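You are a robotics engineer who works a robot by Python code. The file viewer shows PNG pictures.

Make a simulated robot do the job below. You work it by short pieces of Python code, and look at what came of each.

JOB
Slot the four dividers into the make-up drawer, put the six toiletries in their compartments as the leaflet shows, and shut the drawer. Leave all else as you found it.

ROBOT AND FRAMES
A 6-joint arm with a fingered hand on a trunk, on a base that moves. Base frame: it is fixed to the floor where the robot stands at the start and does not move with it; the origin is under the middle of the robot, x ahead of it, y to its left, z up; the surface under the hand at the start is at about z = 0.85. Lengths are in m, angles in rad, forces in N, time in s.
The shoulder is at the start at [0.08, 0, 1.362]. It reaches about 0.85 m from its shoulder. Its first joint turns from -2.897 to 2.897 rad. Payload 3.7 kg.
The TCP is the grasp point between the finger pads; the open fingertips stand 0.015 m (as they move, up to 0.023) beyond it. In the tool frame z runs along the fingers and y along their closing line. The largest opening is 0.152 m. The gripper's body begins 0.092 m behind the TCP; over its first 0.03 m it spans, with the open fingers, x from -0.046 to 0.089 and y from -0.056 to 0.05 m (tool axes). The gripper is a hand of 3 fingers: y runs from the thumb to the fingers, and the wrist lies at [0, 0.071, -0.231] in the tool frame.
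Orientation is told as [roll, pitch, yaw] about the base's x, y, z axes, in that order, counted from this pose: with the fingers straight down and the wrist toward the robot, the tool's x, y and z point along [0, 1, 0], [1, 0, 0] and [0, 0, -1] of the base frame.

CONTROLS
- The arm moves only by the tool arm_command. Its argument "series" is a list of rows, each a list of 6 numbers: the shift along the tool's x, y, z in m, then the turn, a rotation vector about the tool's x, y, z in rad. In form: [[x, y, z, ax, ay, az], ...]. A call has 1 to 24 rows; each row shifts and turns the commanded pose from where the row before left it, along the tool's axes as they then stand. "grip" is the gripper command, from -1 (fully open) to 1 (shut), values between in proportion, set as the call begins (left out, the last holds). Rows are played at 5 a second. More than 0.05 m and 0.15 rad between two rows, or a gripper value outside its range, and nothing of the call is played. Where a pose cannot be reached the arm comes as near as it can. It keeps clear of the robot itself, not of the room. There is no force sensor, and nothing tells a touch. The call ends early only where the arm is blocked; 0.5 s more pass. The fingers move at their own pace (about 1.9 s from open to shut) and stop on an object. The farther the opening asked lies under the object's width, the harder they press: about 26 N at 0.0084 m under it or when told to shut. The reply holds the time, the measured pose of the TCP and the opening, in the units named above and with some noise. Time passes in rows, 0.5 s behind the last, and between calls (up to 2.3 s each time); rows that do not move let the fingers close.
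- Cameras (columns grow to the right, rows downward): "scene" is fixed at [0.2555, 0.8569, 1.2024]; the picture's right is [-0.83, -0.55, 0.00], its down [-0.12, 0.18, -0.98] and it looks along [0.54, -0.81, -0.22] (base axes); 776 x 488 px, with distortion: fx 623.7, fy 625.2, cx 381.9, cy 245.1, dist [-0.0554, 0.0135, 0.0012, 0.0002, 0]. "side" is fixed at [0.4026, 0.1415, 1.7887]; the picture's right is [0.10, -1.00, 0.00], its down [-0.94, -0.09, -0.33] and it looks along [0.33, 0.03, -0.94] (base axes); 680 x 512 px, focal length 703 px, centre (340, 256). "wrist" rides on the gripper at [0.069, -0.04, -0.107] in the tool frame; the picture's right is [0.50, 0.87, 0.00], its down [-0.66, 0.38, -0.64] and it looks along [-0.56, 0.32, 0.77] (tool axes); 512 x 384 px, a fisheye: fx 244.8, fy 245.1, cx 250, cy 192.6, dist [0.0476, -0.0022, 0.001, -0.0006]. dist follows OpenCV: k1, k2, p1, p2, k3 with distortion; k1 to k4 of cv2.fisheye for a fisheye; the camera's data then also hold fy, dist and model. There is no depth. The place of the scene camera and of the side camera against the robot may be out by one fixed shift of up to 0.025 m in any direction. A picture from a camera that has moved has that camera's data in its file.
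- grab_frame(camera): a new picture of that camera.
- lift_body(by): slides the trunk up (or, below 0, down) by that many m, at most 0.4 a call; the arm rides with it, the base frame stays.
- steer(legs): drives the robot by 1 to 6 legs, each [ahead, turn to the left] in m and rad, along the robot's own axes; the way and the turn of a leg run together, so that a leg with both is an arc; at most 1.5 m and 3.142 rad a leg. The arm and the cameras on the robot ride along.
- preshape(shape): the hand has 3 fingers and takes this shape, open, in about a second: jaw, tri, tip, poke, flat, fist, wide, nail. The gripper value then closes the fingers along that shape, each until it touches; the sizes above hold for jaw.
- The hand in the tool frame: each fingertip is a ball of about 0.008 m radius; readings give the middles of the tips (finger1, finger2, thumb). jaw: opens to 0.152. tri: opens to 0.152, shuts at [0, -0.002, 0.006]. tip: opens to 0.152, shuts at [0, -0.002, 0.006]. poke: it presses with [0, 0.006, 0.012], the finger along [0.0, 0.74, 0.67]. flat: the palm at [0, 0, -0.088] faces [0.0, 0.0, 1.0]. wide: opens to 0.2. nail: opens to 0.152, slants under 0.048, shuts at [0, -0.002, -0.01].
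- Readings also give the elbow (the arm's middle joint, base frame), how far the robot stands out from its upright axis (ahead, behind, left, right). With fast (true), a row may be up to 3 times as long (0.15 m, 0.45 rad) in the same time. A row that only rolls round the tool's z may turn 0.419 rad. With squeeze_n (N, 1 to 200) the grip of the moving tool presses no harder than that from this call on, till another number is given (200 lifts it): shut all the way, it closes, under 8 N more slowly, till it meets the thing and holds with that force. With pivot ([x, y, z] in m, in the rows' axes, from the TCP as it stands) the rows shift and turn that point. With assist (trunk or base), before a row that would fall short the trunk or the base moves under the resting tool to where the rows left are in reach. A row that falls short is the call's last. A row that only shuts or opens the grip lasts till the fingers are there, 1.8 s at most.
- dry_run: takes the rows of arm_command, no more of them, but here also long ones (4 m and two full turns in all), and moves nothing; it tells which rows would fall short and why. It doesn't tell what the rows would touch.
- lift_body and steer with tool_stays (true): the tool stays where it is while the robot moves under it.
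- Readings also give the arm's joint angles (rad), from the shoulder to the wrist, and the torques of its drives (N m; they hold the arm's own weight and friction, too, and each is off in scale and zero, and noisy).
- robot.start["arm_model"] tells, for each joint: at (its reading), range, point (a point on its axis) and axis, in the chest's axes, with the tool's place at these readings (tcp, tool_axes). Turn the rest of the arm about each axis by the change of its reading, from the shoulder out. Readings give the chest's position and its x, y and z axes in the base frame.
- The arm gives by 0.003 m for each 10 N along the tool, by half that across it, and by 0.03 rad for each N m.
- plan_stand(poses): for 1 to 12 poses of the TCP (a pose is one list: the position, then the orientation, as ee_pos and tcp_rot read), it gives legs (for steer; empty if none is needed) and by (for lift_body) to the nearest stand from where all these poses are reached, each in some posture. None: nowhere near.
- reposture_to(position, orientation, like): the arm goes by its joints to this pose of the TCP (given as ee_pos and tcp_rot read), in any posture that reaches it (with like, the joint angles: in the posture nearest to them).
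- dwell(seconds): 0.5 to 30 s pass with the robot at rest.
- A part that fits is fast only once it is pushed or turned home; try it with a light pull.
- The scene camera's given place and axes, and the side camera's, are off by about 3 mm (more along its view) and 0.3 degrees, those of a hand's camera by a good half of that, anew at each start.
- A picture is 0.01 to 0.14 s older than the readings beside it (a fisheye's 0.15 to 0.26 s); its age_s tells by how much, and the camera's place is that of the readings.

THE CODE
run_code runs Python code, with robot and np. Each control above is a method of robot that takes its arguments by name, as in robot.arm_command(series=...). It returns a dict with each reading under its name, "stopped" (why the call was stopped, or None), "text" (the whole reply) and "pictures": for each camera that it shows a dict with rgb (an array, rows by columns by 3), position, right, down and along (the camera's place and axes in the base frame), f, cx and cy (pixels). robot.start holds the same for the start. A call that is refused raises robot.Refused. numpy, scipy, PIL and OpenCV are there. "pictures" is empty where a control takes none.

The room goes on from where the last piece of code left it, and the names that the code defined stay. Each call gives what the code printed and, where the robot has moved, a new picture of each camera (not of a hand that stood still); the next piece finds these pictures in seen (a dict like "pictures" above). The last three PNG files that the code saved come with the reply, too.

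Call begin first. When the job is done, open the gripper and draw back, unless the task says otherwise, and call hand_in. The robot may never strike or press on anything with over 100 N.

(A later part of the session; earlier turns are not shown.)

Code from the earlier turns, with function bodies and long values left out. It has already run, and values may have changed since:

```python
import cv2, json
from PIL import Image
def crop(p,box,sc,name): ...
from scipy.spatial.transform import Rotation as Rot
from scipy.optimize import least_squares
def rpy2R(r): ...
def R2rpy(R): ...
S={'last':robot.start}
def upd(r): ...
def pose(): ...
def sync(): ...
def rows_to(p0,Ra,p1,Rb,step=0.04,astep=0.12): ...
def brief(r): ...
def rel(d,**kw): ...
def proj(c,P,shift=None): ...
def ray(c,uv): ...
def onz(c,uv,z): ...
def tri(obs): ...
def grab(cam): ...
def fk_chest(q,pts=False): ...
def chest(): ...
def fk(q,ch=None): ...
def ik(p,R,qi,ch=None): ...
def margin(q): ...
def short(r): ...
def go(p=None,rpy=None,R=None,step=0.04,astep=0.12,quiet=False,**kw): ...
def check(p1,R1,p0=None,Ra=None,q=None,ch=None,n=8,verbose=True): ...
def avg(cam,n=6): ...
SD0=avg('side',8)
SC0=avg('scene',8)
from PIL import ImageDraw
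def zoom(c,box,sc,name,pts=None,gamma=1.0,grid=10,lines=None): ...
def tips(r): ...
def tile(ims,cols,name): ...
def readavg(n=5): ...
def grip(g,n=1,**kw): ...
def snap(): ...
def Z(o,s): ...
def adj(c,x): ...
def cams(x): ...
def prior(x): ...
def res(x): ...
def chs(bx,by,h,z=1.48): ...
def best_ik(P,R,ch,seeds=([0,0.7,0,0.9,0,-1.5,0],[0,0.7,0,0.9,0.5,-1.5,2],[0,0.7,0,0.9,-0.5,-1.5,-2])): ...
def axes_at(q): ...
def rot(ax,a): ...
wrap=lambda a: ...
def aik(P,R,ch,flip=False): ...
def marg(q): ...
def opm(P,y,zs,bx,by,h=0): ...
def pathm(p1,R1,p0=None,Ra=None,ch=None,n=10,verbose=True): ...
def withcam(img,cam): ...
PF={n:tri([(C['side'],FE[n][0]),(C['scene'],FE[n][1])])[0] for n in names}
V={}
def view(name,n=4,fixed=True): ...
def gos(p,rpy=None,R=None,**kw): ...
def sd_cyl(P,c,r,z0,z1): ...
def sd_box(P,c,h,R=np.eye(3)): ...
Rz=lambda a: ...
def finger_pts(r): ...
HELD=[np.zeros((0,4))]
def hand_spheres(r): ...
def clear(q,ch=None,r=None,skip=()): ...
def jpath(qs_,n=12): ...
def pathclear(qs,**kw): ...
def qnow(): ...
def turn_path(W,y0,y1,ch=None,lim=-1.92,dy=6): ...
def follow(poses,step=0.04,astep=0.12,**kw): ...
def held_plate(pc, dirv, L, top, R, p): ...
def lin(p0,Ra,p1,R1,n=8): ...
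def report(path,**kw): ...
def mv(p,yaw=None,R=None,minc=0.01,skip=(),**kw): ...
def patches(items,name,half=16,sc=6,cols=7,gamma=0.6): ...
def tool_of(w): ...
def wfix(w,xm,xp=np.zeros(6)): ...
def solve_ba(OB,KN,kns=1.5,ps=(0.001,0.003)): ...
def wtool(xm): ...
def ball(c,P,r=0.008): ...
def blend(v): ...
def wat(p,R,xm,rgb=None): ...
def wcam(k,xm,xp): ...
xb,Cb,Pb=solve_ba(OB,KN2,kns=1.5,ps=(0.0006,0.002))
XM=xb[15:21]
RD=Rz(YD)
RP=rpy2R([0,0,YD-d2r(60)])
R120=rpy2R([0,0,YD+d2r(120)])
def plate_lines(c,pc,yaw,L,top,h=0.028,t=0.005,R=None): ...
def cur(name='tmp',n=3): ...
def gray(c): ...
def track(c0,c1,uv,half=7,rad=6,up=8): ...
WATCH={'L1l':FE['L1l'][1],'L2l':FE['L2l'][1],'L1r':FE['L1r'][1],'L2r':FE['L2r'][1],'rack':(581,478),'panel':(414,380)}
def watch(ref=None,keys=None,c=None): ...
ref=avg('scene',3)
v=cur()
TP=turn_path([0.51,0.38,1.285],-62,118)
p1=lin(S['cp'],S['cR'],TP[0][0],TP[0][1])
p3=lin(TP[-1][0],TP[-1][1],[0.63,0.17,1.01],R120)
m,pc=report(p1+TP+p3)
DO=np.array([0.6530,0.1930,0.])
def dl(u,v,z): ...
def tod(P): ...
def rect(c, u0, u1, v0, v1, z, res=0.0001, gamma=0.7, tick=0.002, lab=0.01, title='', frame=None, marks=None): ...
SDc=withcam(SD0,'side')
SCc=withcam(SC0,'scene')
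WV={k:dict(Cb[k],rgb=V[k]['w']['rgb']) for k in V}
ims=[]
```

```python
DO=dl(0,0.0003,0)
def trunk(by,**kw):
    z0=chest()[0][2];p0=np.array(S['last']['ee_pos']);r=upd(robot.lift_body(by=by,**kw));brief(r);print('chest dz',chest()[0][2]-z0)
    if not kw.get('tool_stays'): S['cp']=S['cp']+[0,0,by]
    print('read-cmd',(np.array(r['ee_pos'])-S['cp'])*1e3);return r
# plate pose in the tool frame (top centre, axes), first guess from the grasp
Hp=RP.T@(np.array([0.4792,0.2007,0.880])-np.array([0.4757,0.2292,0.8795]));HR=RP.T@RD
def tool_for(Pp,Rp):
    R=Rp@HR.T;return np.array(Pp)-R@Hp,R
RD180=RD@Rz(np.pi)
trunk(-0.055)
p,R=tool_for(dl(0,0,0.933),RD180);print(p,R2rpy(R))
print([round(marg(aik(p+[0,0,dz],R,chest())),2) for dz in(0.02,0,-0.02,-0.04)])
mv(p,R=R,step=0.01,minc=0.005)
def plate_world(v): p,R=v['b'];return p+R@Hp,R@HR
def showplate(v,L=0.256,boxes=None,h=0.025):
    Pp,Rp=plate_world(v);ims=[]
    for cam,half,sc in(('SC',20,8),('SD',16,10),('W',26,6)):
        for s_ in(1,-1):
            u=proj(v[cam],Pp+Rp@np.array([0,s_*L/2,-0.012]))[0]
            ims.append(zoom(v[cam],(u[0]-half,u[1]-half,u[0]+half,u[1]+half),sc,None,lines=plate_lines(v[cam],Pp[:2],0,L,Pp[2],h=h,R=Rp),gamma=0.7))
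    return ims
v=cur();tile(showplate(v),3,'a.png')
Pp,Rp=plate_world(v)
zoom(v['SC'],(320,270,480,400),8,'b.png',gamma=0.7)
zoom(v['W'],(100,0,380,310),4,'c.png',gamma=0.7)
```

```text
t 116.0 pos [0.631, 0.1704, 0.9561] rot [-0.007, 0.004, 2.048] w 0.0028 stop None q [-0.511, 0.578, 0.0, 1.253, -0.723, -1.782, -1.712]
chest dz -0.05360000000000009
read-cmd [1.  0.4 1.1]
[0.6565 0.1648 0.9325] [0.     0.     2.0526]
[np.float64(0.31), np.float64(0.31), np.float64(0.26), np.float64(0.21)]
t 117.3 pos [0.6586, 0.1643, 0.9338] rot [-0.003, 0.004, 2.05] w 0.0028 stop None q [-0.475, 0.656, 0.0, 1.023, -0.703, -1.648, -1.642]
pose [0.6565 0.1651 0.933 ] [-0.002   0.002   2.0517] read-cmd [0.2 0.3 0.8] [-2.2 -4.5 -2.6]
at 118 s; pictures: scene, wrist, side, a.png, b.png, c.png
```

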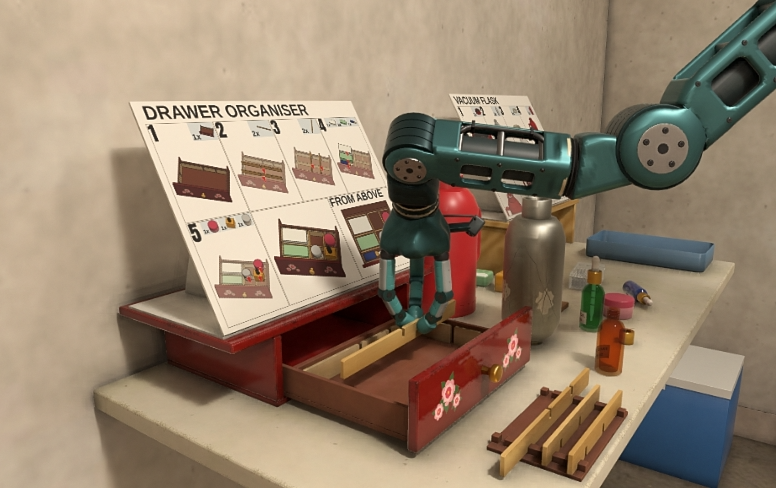

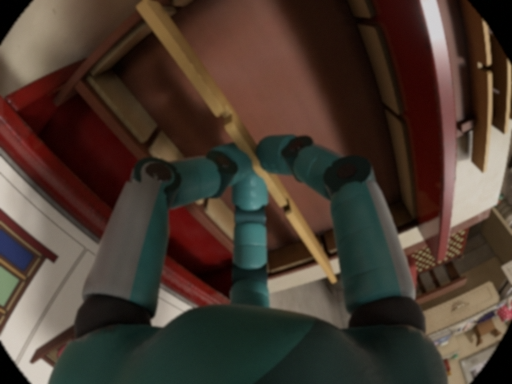

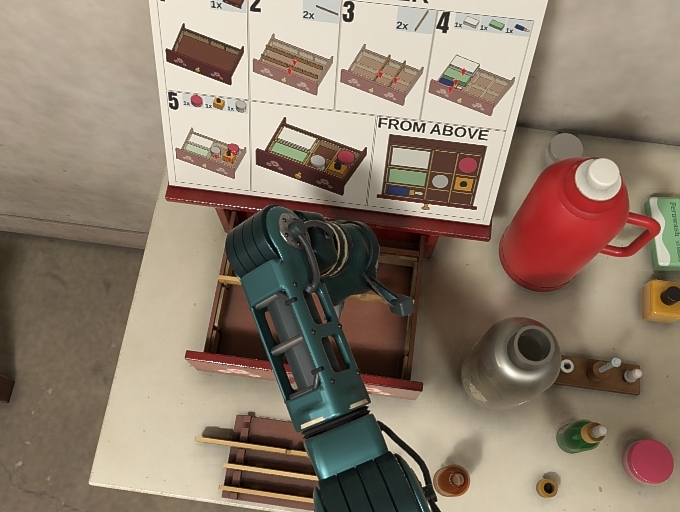

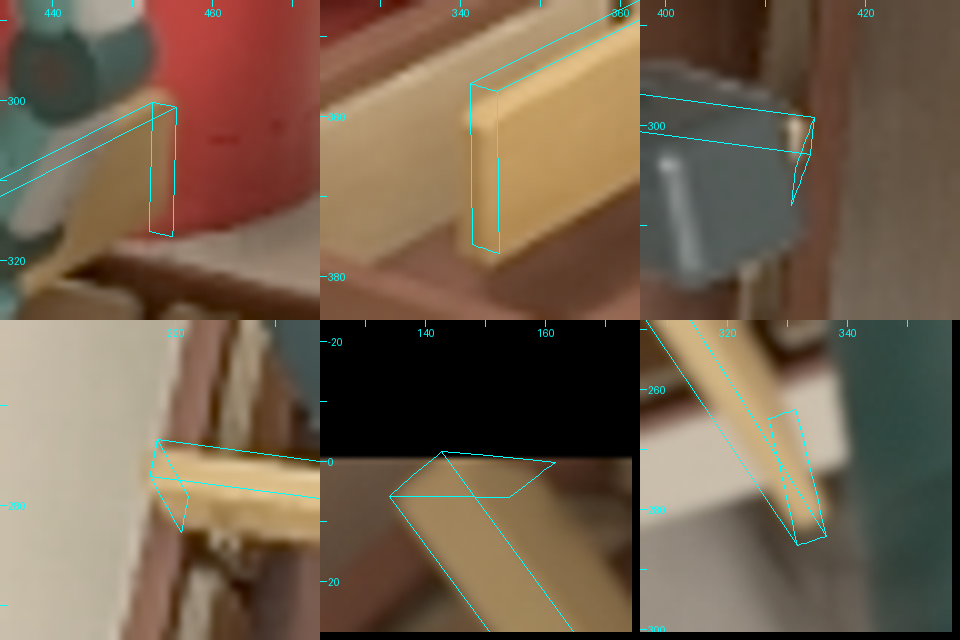

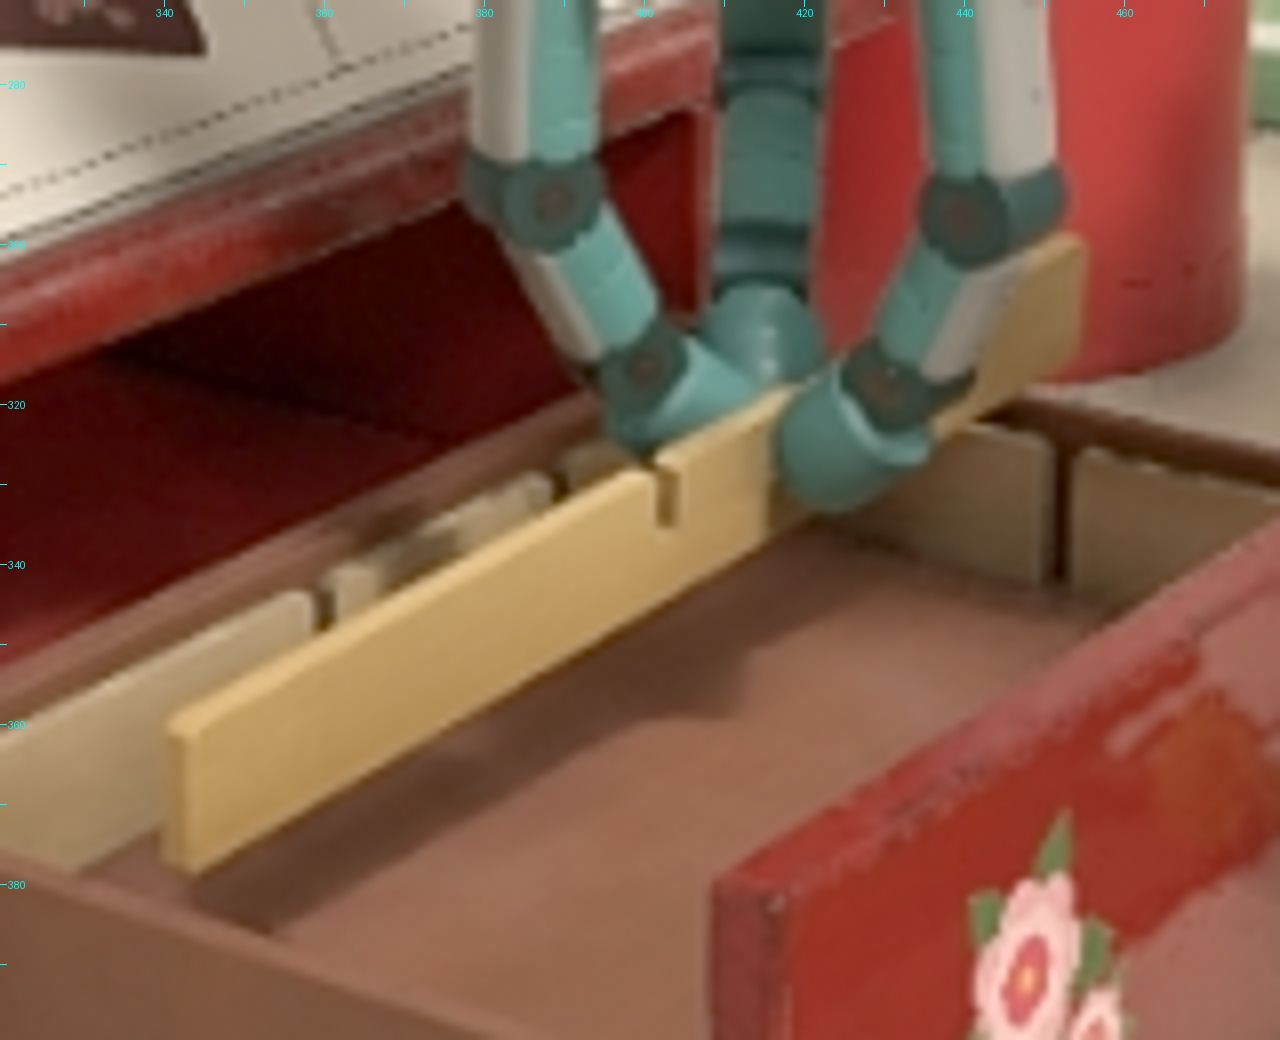

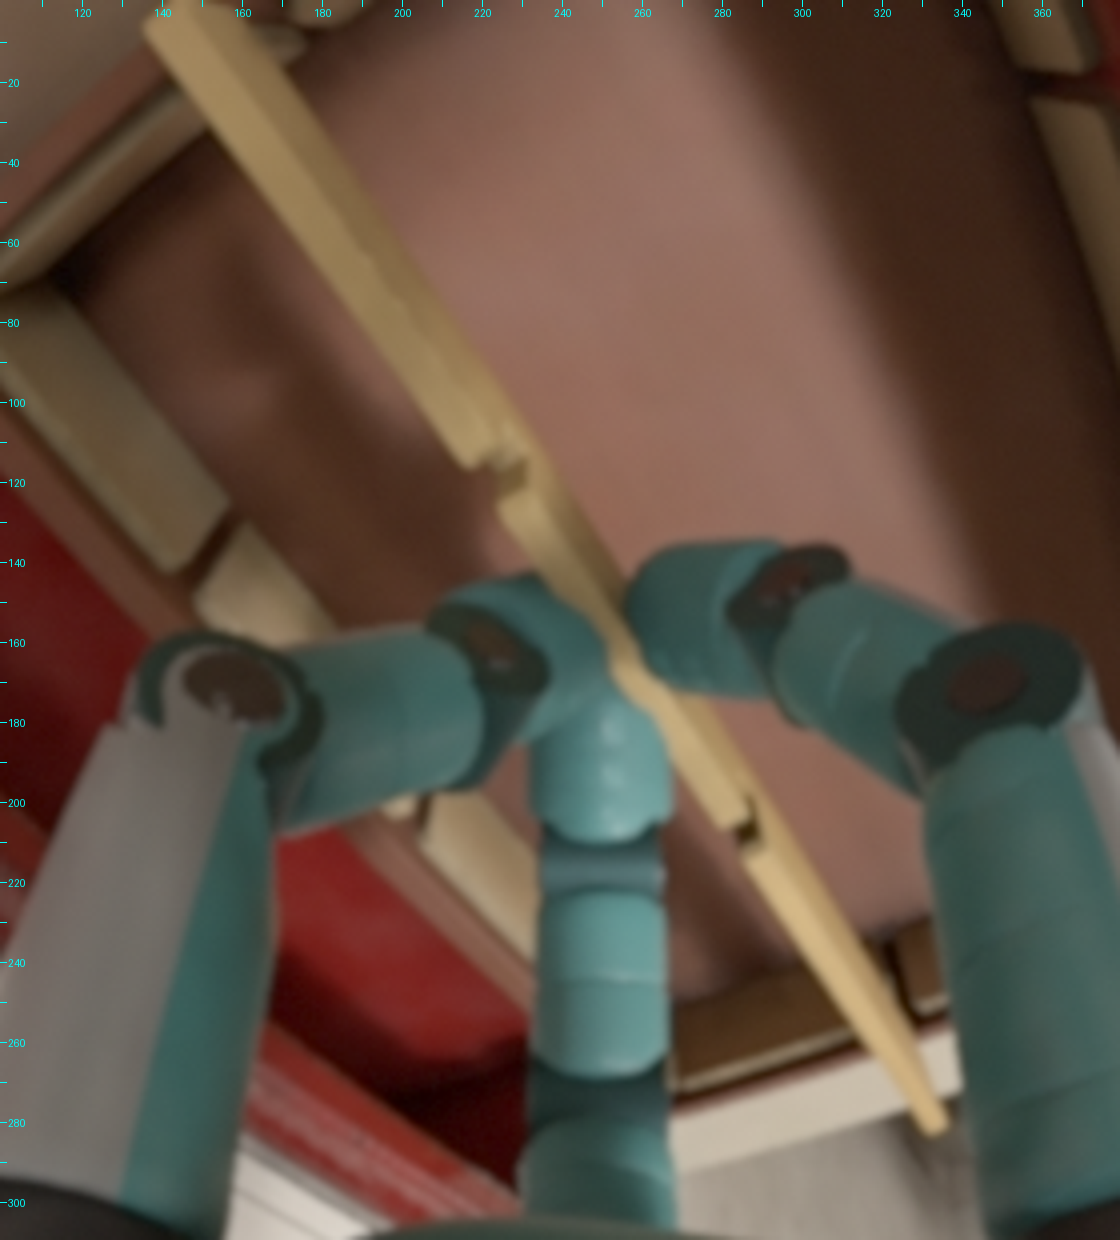

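```python
def fitplate(v,obs,wobs=(),pri=True):
    # obs: (cam, plate point, uv); wobs: (world point, uv) in the wrist picture
    Pp0,Rp0=plate_world(v);p,R=v['b']
    def un(x): return Pp0+x[:3],Rot.from_rotvec(x[3:6]).as_matrix()@Rp0,p+x[6:9],Rot.from_rotvec(x[9:12]).as_matrix()@R
    def res(x,flat=True):
        Pp,Rp,pp,RR=un(x);cs={'SC':v['SC'],'SD':v['SD'],'W':wat(pp,RR,XM)}
        o=[(proj(cs[c_],Pp+Rp@np.array(X))[0]-uv)/(0.7 if c_=='W' else 0.4) for c_,X,uv in obs]+[(proj(cs['W'],X)[0]-uv)/0.8 for X,uv in wobs]
        if not flat: return o
        return np.concatenate(o+[x[6:9]/0.0008,x[9:]/0.003,x[3:6]/0.05])
    s_=least_squares(res,np.zeros(12),x_scale=0.001,loss='soft_l1');Pp,Rp,pp,RR=un(s_.x)
    print('res',[r_.round(1).tolist() for r_ in res(s_.x,False)]);print('hand corr',s_.x[6:]*1e3)
    return Pp,Rp,pp,RR
def plate_report(Pp,Rp,L):
    for s_ in(1,-1): print(' end',s_,'top',(tod(Pp+Rp@np.array([0,s_*L/2,0]))*1e3).round(1),'bottom',(tod(Pp+Rp@np.array([0,s_*L/2,-0.025]))*1e3).round(1))
zs=Z((320,270),8);zw=Z((100,0),4)
obs=[('SC',(0,-0.128,0),zs(178,722)),('SC',(0,-0.128,-0.0225),zs(175,868)),('SC',(0,-0.0069,0),zs(655,462)),('SC',(0,0.128,0),zs(1072,236)),
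('SD',(0,0.128,0),(413.8,301.5)),('SD',(0,-0.128,0),(217.6,276.2)),
('W',(0,0.128,0),zw(160,14)),('W',(0,0.0632,0),zw(490,482)),('W',(0,-0.0069,0),zw(742,838)),('W',(0,-0.128,0),zw(935,1134))]
wobs=[(PF['Bbot'],zw(233,513)),(PF['FBb'],zw(1028,85)),(PF['LFb'],zw(888,940)),(PF['floorBR'],zw(50,280))]
Pp,Rp,pp,RR=fitplate(v,obs,wobs);plate_report(Pp,Rp,0.256)
print(Rot.from_matrix(Rp@RD180.T).as_rotvec())
```

```text
res [[0.1, 0.5], [0.8, -0.8], [1.0, 0.8], [1.2, 0.6], [-0.2, -1.6], [-0.5, -1.4], [-0.7, 0.1], [1.7, -0.3], [-0.4, 0.8], [-0.4, -0.3], [2.6, 0.6], [-0.9, 0.9], [60.9, -23.9], [-0.6, -1.5]]
hand corr [ 0.0251  0.2689 -0.118  -1.3289  0.0072  1.5373]
 end 1 top [  -0.7 -126.2  936.2] bottom [   0.5 -126.9  911.2]
 end -1 top [  0.8 129.7 929.4] bottom [  2.  129.  904.4]
[-0.0286 -0.0484 -0.0051]
at 118 s; pictures: none, as the robot has not moved
```

```python
wobs[2]=(PF['LBb'],wobs[2][1])
Pp,Rp,pp,RR=fitplate(v,obs,wobs);plate_report(Pp,Rp,0.256)
def sethold(v,Pp,Rp):
    global Hp,HR
    Hp=v['cR'].T@(Pp-v['cp']);HR=v['cR'].T@Rp
def plate_world(v): return v['cp']+v['cR']@Hp,v['cR']@HR
sethold(v,Pp,Rp)
def plate_lines(c,pc,yaw,L,top,h=0.025,t=0.005,R=None):
    R=Rz(yaw) if R is None else R;o=np.array([pc[0],pc[1],top]);f=lambda u,v,w:o+R@np.array([u,v,w]);out=[]
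    def seg(A_,B_): out.append(proj(c,[A_+s_*(B_-A_) for s_ in np.linspace(0,1,16)]))
    side=np.sign((R.T@(c['position']-o))[0])
    seg(f(side*t/2,-L/2,-h),f(side*t/2,L/2,-h))
    for u in(-t/2,t/2):
        seg(f(u,-L/2,0),f(u,L/2,0))
        for v in(-L/2,L/2): seg(f(u,v,0),f(u,v,-h))
    for v in(-L/2,L/2): seg(f(-t/2,v,0),f(t/2,v,0))
    return out
p,R=tool_for(dl(0,0,0.928),RD180);print(p,R2rpy(R))
mv(p,R=R,step=0.005,astep=0.02,minc=0.005)
v=cur();tile(showplate(v),3,'a.png')
Pp,Rp=plate_world(v)
zoom(v['SC'],(320,280,480,400),8,'b.png',gamma=0.7,lines=plate_lines(v['SC'],Pp[:2],0,0.256,Pp[2],R=Rp))
zoom(v['W'],(100,0,380,310),4,'c.png',gamma=0.7,lines=plate_lines(v['W'],Pp[:2],0,0.256,Pp[2],R=Rp))
```

```text
res [[-0.2, 0.4], [0.7, -0.8], [0.7, 0.7], [1.1, 0.6], [-0.2, -1.7], [-0.4, -1.7], [-0.8, 0.1], [1.8, -0.4], [-0.2, 0.6], [-0.1, -0.5], [3.0, 0.6], [-0.7, 0.5], [-0.5, 0.0], [-0.4, -1.4]]
hand corr [ 0.2627  0.232  -0.1177 -0.8984 -0.4336 -0.2909]
 end 1 top [  -0.6 -126.2  936.1] bottom [   0.4 -126.9  911.2]
 end -1 top [  1.  129.7 929.4] bottom [  2.1 129.  904.4]
[0.6564 0.1631 0.9267] [ 0.0235 -0.0443  2.0578]
t 118.8 pos [0.6576, 0.1628, 0.9273] rot [0.025, -0.042, 2.057] w 0.0028 stop None q [-0.452, 0.677, 0.0, 0.97, -0.658, -1.628, -1.662]
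pose [0.6569 0.1631 0.9271] [ 0.0235 -0.0432  2.0576] read-cmd [ 1.2 -0.3  0.6] [-3.2 -1.1  0.2]
at 119 s; pictures: scene, wrist, side, a.png, b.png, c.png
```

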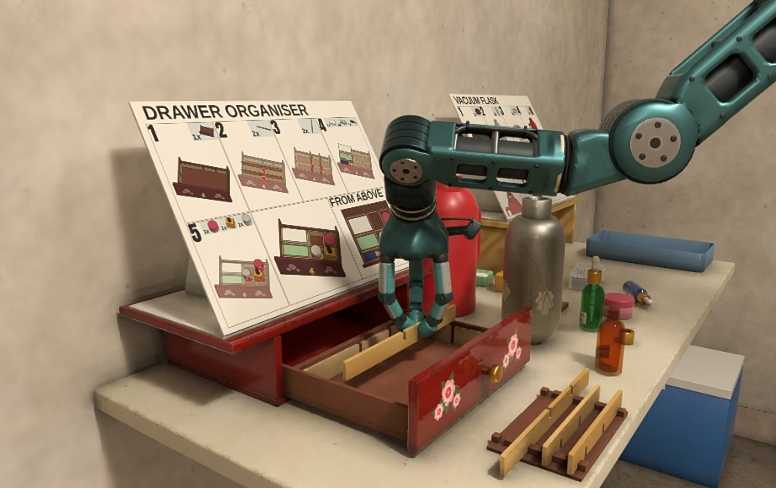

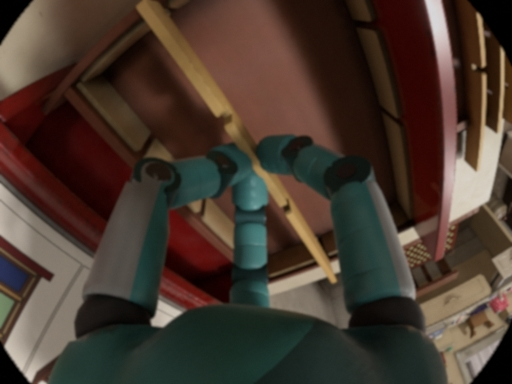

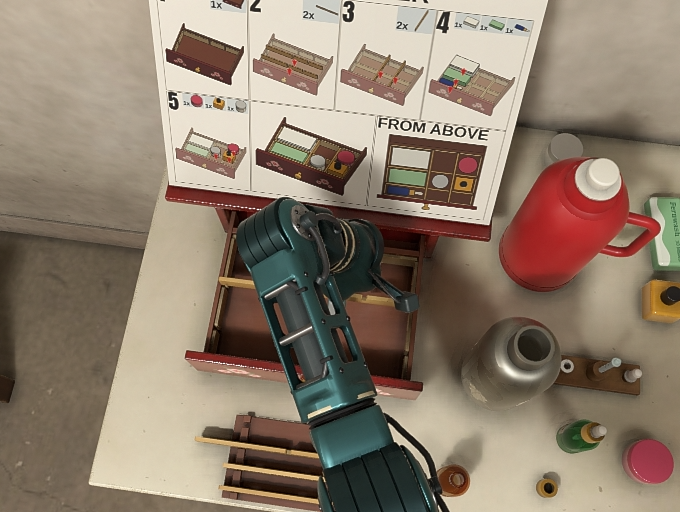

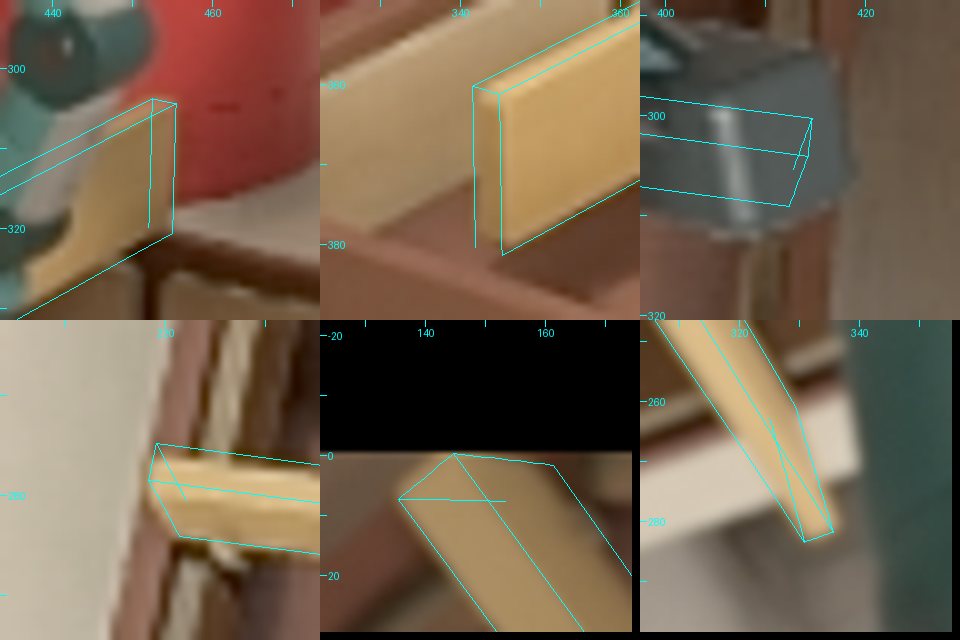

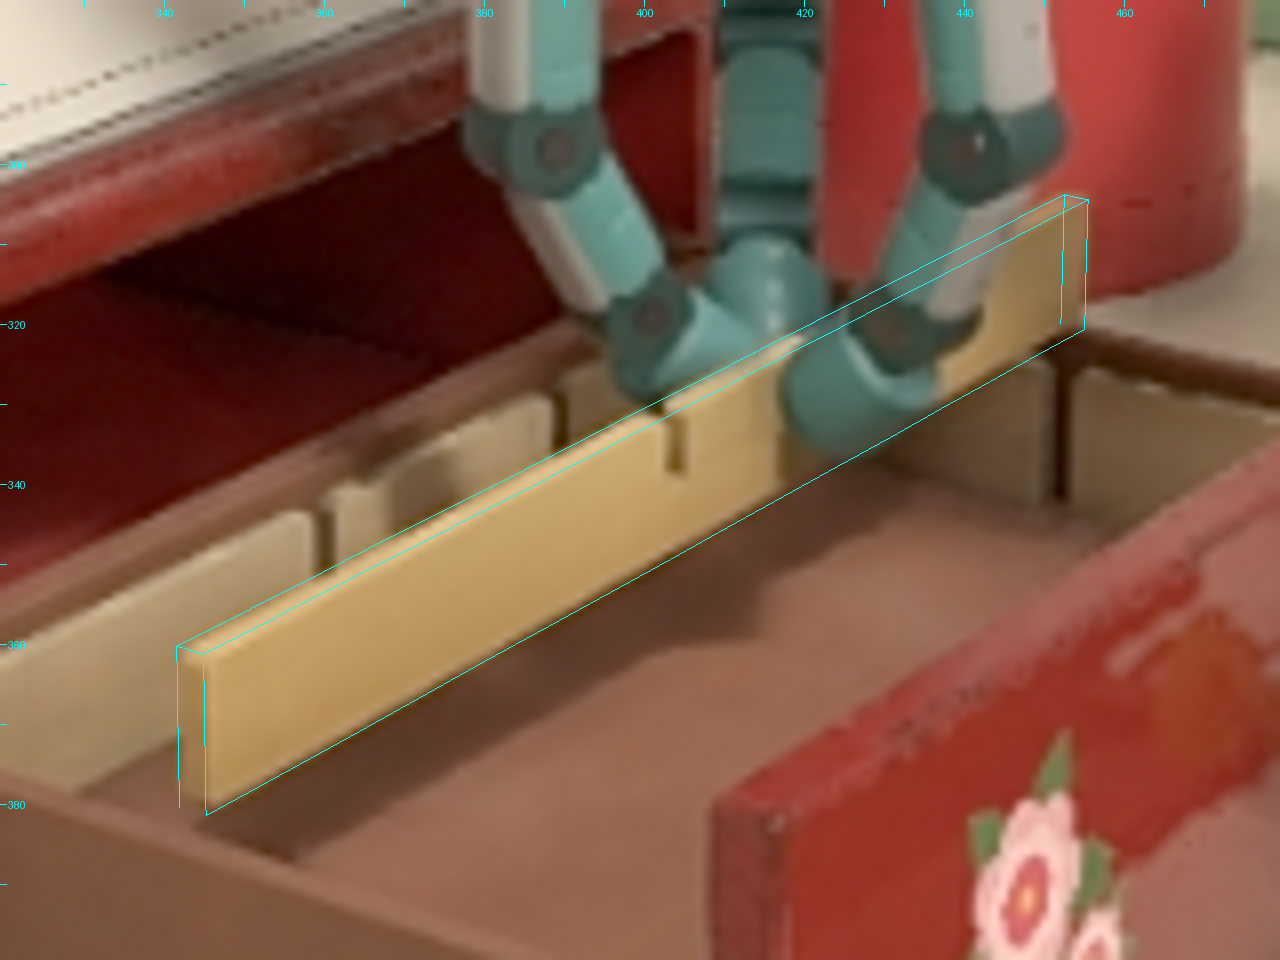

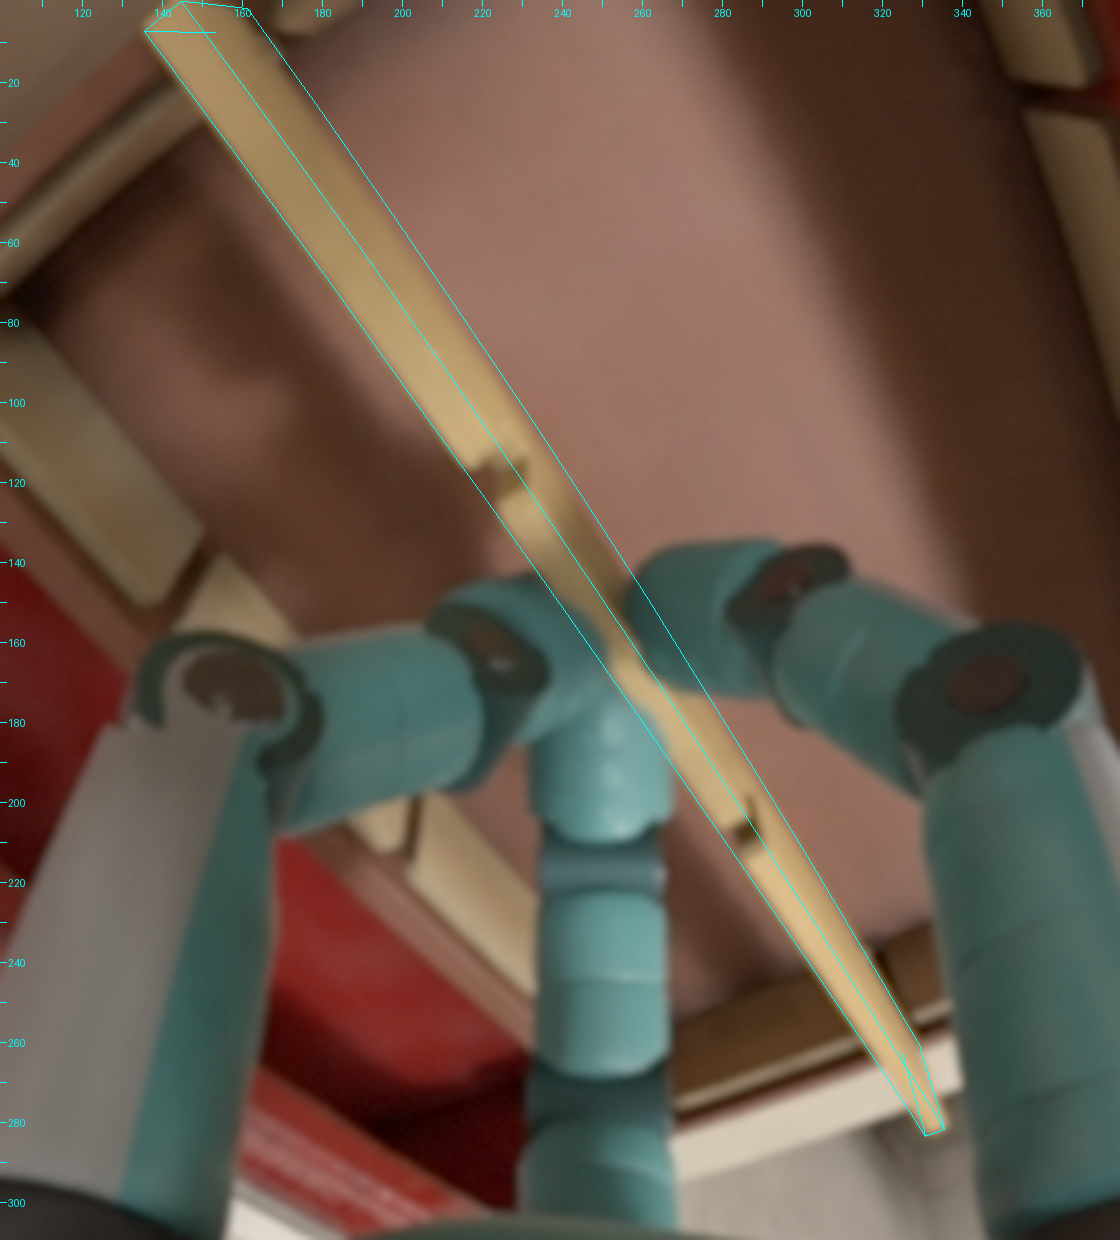

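```python
def edge_off(w,P,dP,sign,rng=4):
    # subpixel offset of the plate's outline along its normal (wrist picture, tool frame)
    u=proj(w,P)[0];t=proj(w,P+dP)[0]-u;t/=np.linalg.norm(t);n=np.array([-t[1],t[0]])*sign
    ss=np.arange(-rng,rng+0.01,0.1);G=np.array([u+s_*n+k*t for s_ in ss for k in np.linspace(-5,5,11)],np.float32)
    I=np.asarray(w['rgb'],np.float32);I=I[...,1]*1.0-0.5*I[...,2]
    pr=cv2.remap(I,G[:,0].reshape(len(ss),-1),G[:,1].reshape(len(ss),-1),cv2.INTER_CUBIC).mean(1)
    g=np.convolve(np.gradient(pr),np.ones(9)/9,'same');g=np.maximum(-g,0);i=g.argmax();m=(np.abs(ss-ss[i])<1.5)
    return (ss[m]*g[m]**2).sum()/max((g[m]**2).sum(),1e-9)
def inhand(vv=(0.09,0.075,-0.03,-0.07),n=2):
    w=wat(np.zeros(3),np.eye(3),XM,avg('wrist',n)['rgb']);side=np.sign((HR.T@(w['position']-Hp))[0]);o=[]
    for v_ in vv:
        for X,X2 in(((-side*0.0025,v_,0),(side*0.0025,v_,-0.024)),((side*0.0025,v_,-0.024),(-side*0.0025,v_,0))):
            P=Hp+HR@np.array(X);dP=HR@np.array([0,0.002,0]);u=proj(w,P)[0];t=proj(w,P+dP)[0]-u;n_=np.array([-t[1],t[0]])
            sg=np.sign(n_@(u-proj(w,Hp+HR@np.array(X2))[0]));o.append(edge_off(w,P,dP,sg))
    return np.round(o,1),w
WATCH={'panel':(414,380),'panelR':(527,309)}
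ref=avg('scene',3);o0,w0=inhand();print(o0)
for z in(0.925,0.922,0.919,0.916,0.913):
    p,R=tool_for(dl(0.0003,0,z),RD180);r=go(p,R=R,step=0.003,quiet=True)
    o,w=inhand();print(z,((np.array(r['ee_pos'])-p)*1e3).round(1),r['joint torques'],(o-o0).round(1),track(w0,w,(222,120),6,4),track(w0,w,(285,209),4,4))
    if np.abs(o-o0).max()>2.5: break
watch(ref)
v=cur();tile(showplate(v,h=0.024),3,'a.png')
zoom(v['SC'],(320,280,480,400),8,'b.png',gamma=0.7)
```

```text
[-1.5 -0.7 -1.4 -0.6 -1.3  0.2 -1.1  0.7]
0.925 [1.  0.3 0.4] [-2.72, 14.26, 0.06, 6.14, -0.52, -0.28, 0.08] [ 0.  -0.1  0.   0.   0.   0.   0.1 -0.1] [0. 0. 1.] [0. 0. 1.]
0.922 [1.3 0.1 1.3] [-2.78, 13.94, 0.25, 6.43, -0.55, -0.28, 0.06] [ 0.  -0.1  0.   0.2  0.  -0.1  0.1 -0.1] [0. 0. 1.] [0. 0. 1.]
0.919 [0.9 0.3 1. ] [-2.65, 14.12, 0.09, 6.39, -0.55, -0.33, 0.07] [ 0.1  0.   0.1  0.1  0.1 -0.1  0.1 -0.1] [0.   0.   0.99] [-0.125  0.     0.99 ]
0.916 [1.8 0.5 0.5] [-2.73, 12.82, 0.19, 6.58, -0.5, -0.41, 0.02] [ 0.2 -0.1  0.2  0.   0.2  0.   0.2 -0.2] [0.   0.   0.99] [-0.125  0.     0.96 ]
0.913 [ 0.9  0.3 -0.1] [-2.85, 13.51, 0.1, 6.14, -0.43, -0.4, 0.02] [-0.4  0.4 -0.4  0.5  0.8 -0.4  1.  -0.9] [-0.125 -0.75   0.98 ] [0.   0.75 0.94]
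    {'panel': [-0.12, 0.0, 0.99], 'panelR': [0.0, 0.0, 1.0]}
pose [0.6567 0.1633 0.9115] [ 0.024  -0.0429  2.0572] read-cmd [ 0.9  0.4 -0.1] [-3.2 -1.1 -0.8]
at 123 s; pictures: scene, wrist, side, a.png, b.png
```

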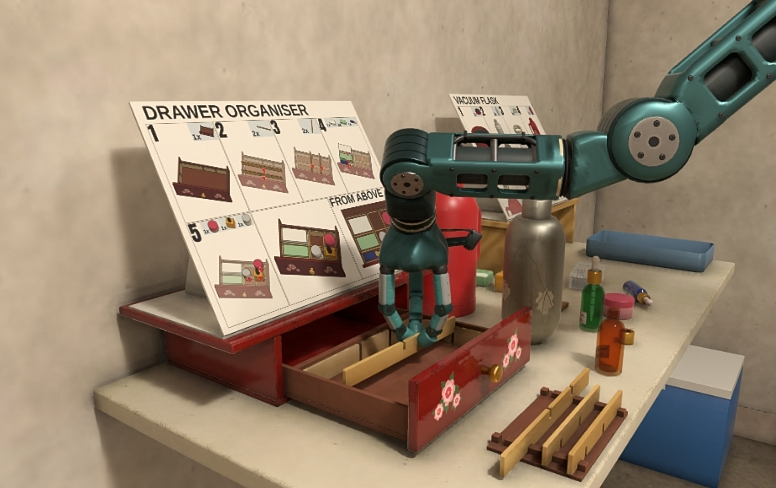

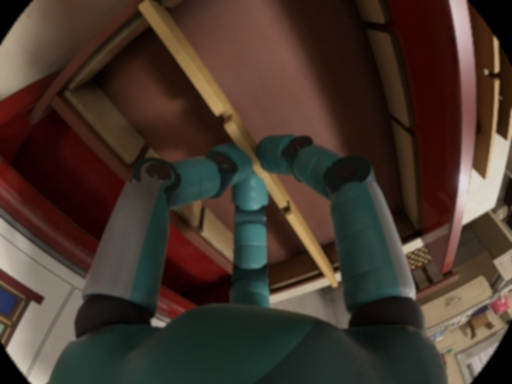

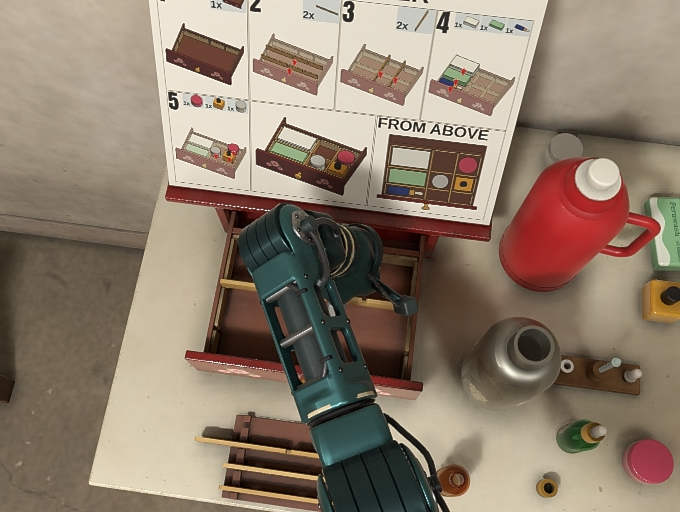

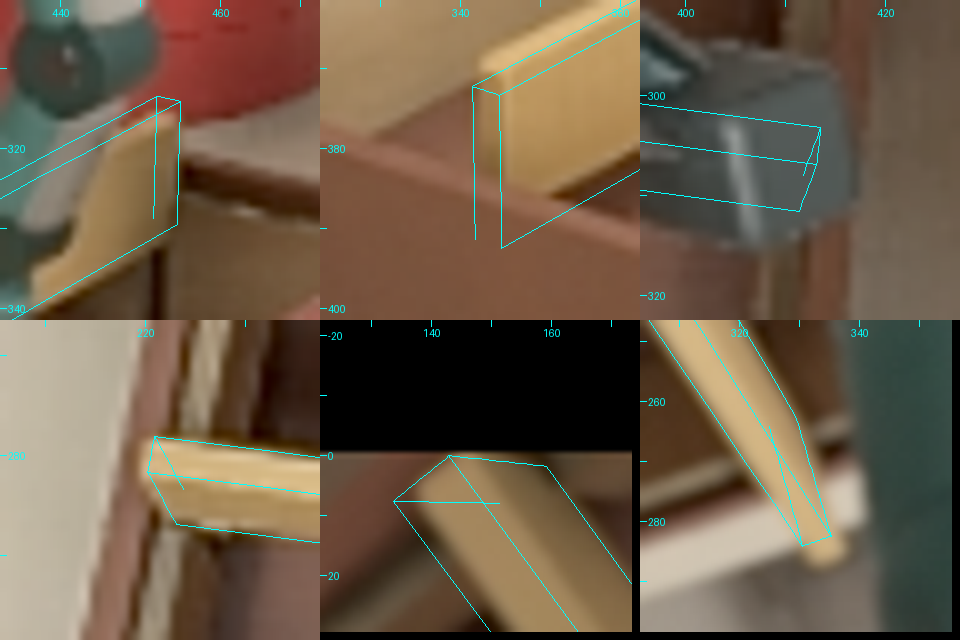

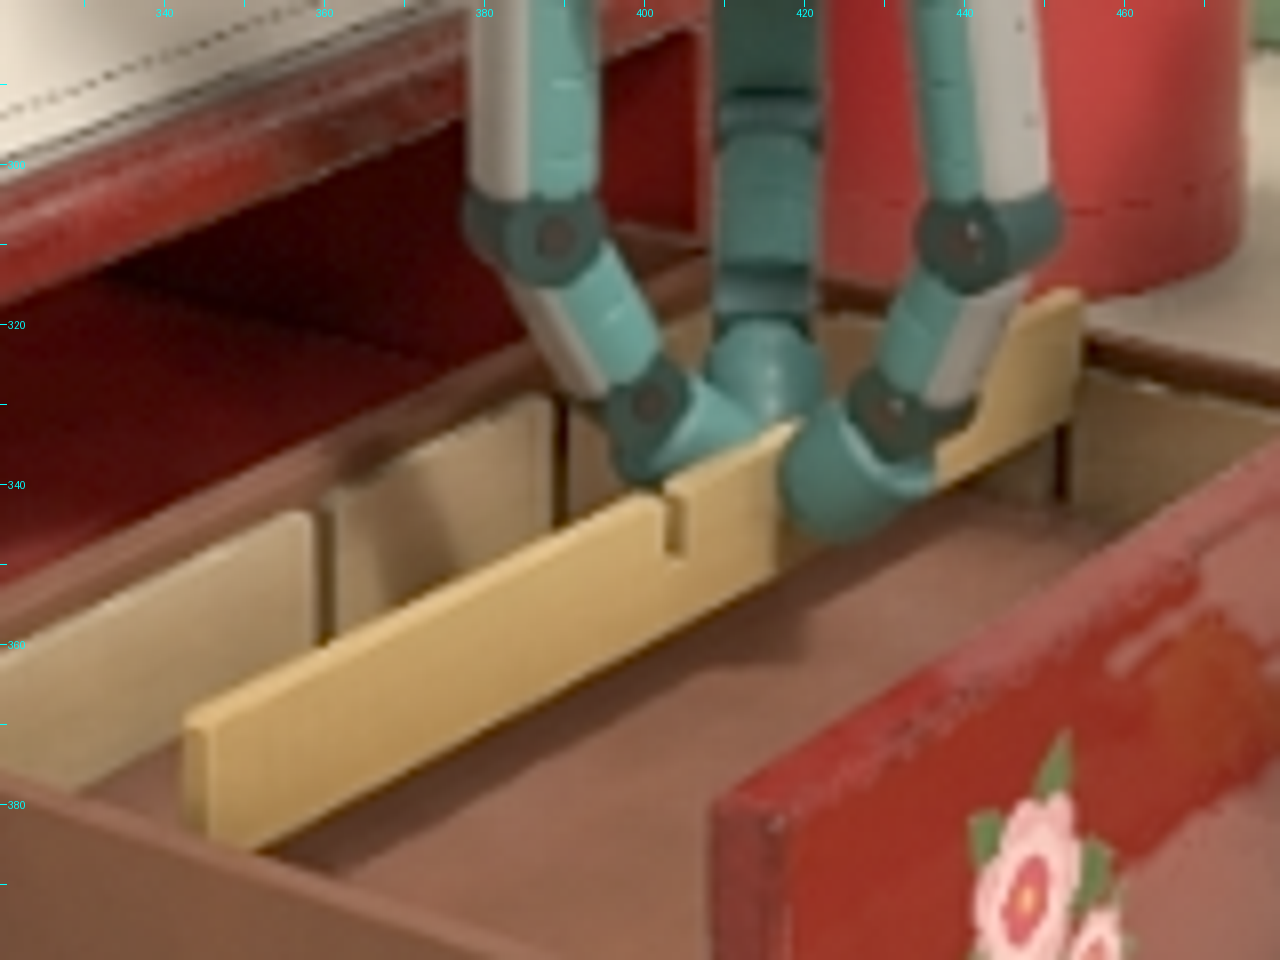

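```python
obs=[('SC',(0,-0.128,0),zs(197,721)),('SC',(0,-0.0069,0),zs(663,490)),('SC',(0,0.128,0),zs(1070,291)),('SC',(0.0025,-0.128,-0.016),zs(208,833)),
('SD',(0,-0.128,0),(220.2,280.3)),('W',(0,0.128,0),(140.8,3.8)),('W',(0,0.0632,0),(222,119.3)),('W',(0,-0.0069,0),(285,209.8)),('W',(0,-0.128,0),(334.5,287.3))]
Pp,Rp,pp,RR=fitplate(v,obs);plate_report(Pp,Rp,0.256)
ims=[]
for z in(0.9165,0.8925): 
    ims+= [rect(v['SD'],-0.02,0.02,0.10,0.145,z,title='now %.4f'%z,marks=[(0,0.128)])]
ims+=[rect(SDc,-0.02,0.02,0.10,0.145,0.8925,title='empty',marks=[(0,0.128)])]
ims+=[rect(v['W'],-0.02,0.02,0.10,0.145,z,title='wrist %.4f'%z,marks=[(0,0.128)]) for z in(0.9165,0.8925,0.87)]
tile(ims,3,'a.png')
```

```text
res [[-0.0, 0.4], [0.7, 1.1], [0.4, 1.1], [0.4, -0.8], [-1.3, -8.8], [-2.7, -0.3], [0.6, 0.1], [-0.0, 1.1], [0.1, -2.2]]
hand corr [ 0.8064 -0.8433 12.9568 -3.4126  0.1086  2.3354]
 end 1 top [   1.7 -129.4  924. ] bottom [   2.2 -128.9  899. ]
 end -1 top [ -0.1 126.6 928.8] bottom [  0.3 127.  903.8]
at 123 s; pictures: a.png
```

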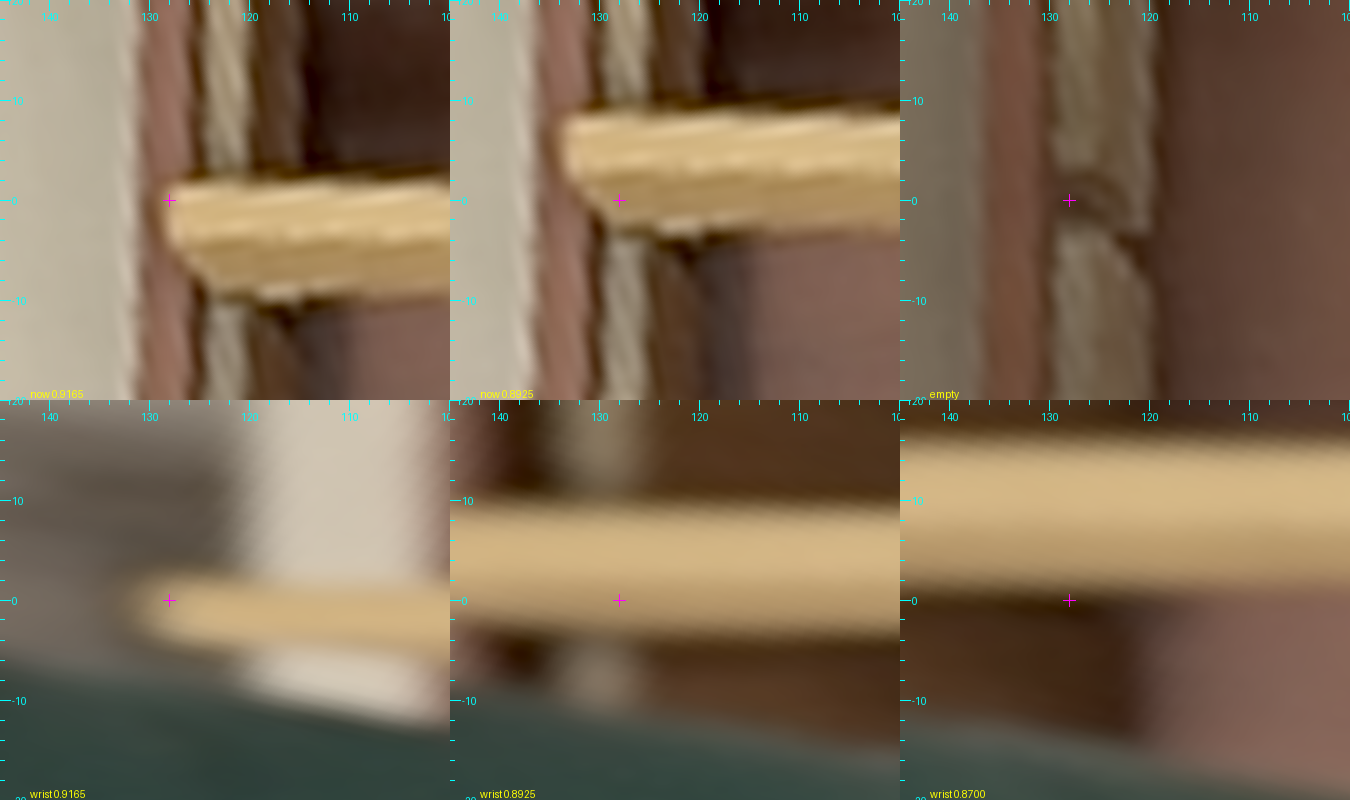

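```python
zs=Z((320,280),8)
obs=[('SC',(0,-0.128,0),zs(197,721)),('SC',(0,-0.0069,0),zs(663,490)),('SC',(0,0.128,0),zs(1070,291)),('SC',(0.0025,-0.128,-0.016),zs(208,833)),
('SD',(0,-0.128,0),(220.2,280.3)),('W',(0,0.128,0),(140.8,3.8)),('W',(0,0.0632,0),(222,119.3)),('W',(0,-0.0069,0),(285,209.8)),('W',(0,-0.128,0),(334.5,287.3))]
Pp,Rp,pp,RR=fitplate(v,obs);plate_report(Pp,Rp,0.256)
def pivot_move(piv,rotvec,shift=(0,0,0),**kw):
    Q=Rot.from_rotvec(rotvec).as_matrix();piv=np.array(piv)
    return go(piv+Q@(S['cp']-piv)+np.array(shift),R=Q@S['cR'],**kw)
o0,w0=inhand();print(o0)
def stat(r):
    o,w=inhand();s_=avg('scene',2)
    print(((np.array(r['ee_pos'])-S['cp'])*1e3).round(1),r['joint torques'],(o-o0).round(1),'L',track(v['SC'],s_,(346,371),4,8),'R',track(v['SC'],s_,(451,319),3,8),'panel',track(SC0,s_,(414,380)))
r=pivot_move(dl(0,-0.128,0.9),[0,0,-0.0012/0.256],quiet=True);stat(r)
r=rel([0,0,-0.002],quiet=True);stat(r)
r=rel([0,0,-0.002],quiet=True);stat(r)
```

```text
res [[-0.1, 0.4], [0.5, 0.6], [0.1, 0.2], [0.3, -0.8], [-0.1, -1.2], [-0.7, 0.3], [1.0, -0.4], [-0.1, 1.0], [0.2, -1.1]]
hand corr [-0.0357  0.214   0.1552 -1.4124  0.0078  1.9332]
 end 1 top [   0.8 -128.1  909.6] bottom [   1.  -127.4  884.6]
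 end -1 top [ -0.8 127.7 917. ] bottom [ -0.5 128.5 892. ]
[-2.3  0.1 -1.9  0.  -0.3 -0.3 -0.  -0.4]
[-0.1  0.4  0.6] [-3.0, 14.21, 0.05, 6.35, -0.34, -0.2, 0.11] [ 0.  -0.1  0.   0.1  0.   0.   0.1  0. ] L [-0.25  0.25  0.99] R [-0.125  0.125  0.97 ] panel [-0.5  -0.25  0.51]
[1.1 0.7 0.9] [-2.76, 14.31, 0.04, 6.35, -0.59, -0.33, 0.09] [ 0.5 -0.1  0.3  0.  -0.2  0.1 -0.4  0.2] L [-1.     4.625  0.93 ] R [-0.25  -0.375  0.94 ] panel [-0.625 -0.25   0.53 ]
[0.9 0.4 0.3] [-2.91, 14.35, 0.1, 6.32, -0.56, -0.29, 0.11] [ 0.8 -0.4  0.5 -0.  -0.4  0.4 -0.5  0.6] L [-1.25  6.75  0.94] R [-0.5   0.5   0.92] panel [-0.5   -0.125  0.53 ]
at 124 s; pictures: scene, wrist, side
```

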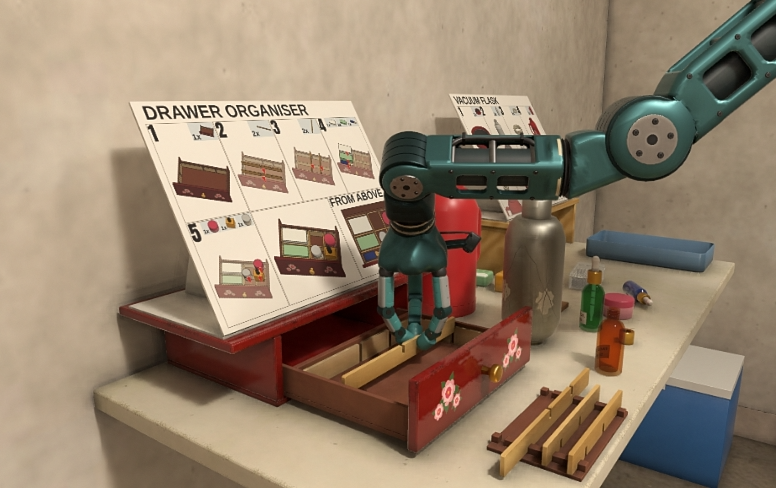

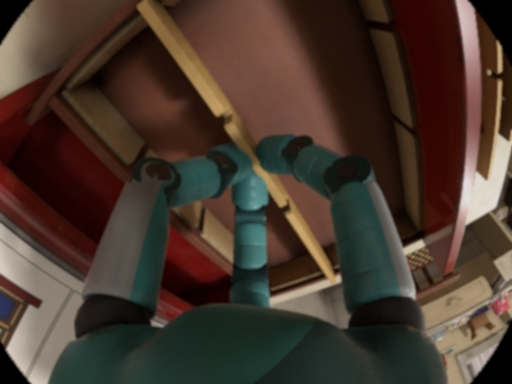

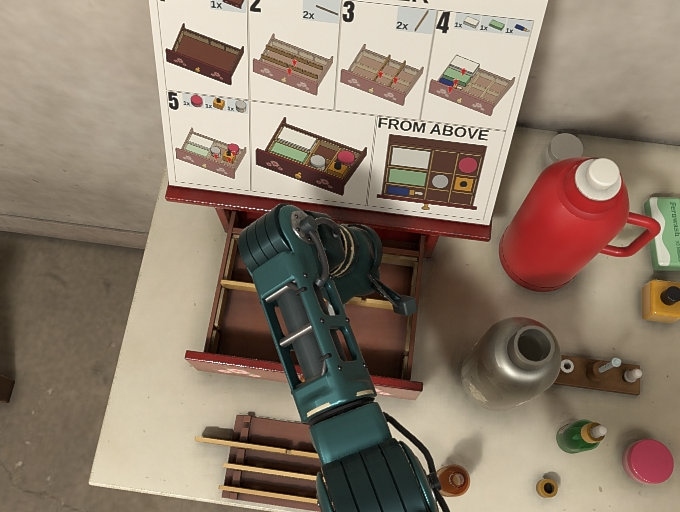

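```python
def topend(c,P,R=None,rng=12):
    pass
sref=avg('scene',2)
def stat(r):
    o,w=inhand();s_=avg('scene',2)
    print(S['cp'][2].round(4),((np.array(r['ee_pos'])-S['cp'])*1e3).round(1),r['joint torques'],(o-o0).round(1),'notch',track(sref,s_,(402,345),4,14),'wall',track(SC0,s_,(360,349),5,4))
for i in range(5):
    r=rel([0,0,-0.003],quiet=True,step=0.0015);stat(r)
v=cur()
zoom(v['SC'],(320,280,480,400),8,'b.png',gamma=0.7)
```

```text
0.9047 [1.4 1.2 1.5] [-2.67, 13.06, 0.17, 6.11, -0.55, -0.29, 0.11] [ 0.5  0.   0.4  0.1 -0.2  0.2 -0.2  0.4] notch [0.5  2.25 0.98] wall [0.125 4.    0.83 ]
0.9017 [ 2.2 -0.2 -0.2] [-3.23, 13.02, 0.35, 6.28, -0.61, -0.31, 0.09] [ 0.8 -0.1  0.5 -0.  -0.3  0.3 -0.4  0.5] notch [0.25  4.375 0.98 ] wall [0.125 4.    0.79 ]
0.8987 [2.  0.  0.6] [-2.69, 13.86, 0.21, 6.18, -0.48, -0.45, 0.03] [ 0.6  0.1  0.4  0.2 -0.2  0.3 -0.2  0.3] notch [0.125 6.    0.99 ] wall [0.125 4.    0.73 ]
0.8957 [ 1.  -0.3  1.3] [-2.62, 14.04, 0.05, 6.2, -0.52, -0.37, 0.06] [ 0.7  0.   0.4  0.1 -0.2  0.3 -0.2  0.4] notch [0.25 8.25 0.99] wall [0.25 4.   0.67]
0.8927 [1.2 0.8 0.6] [-2.8, 13.61, 0.3, 6.19, -0.45, -0.55, -0.04] [ 0.8  0.   0.5  0.1 -0.2  0.4 -0.2  0.5] notch [ 0.25  10.875  0.99 ] wall [0.25 4.   0.66]
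pose [0.6575 0.1633 0.893 ] [ 0.0242 -0.0431  2.0548] read-cmd [1.3 0.9 0.8] [-2.3 -0.6  3.9]
at 128 s; pictures: scene, wrist, side, b.png
```

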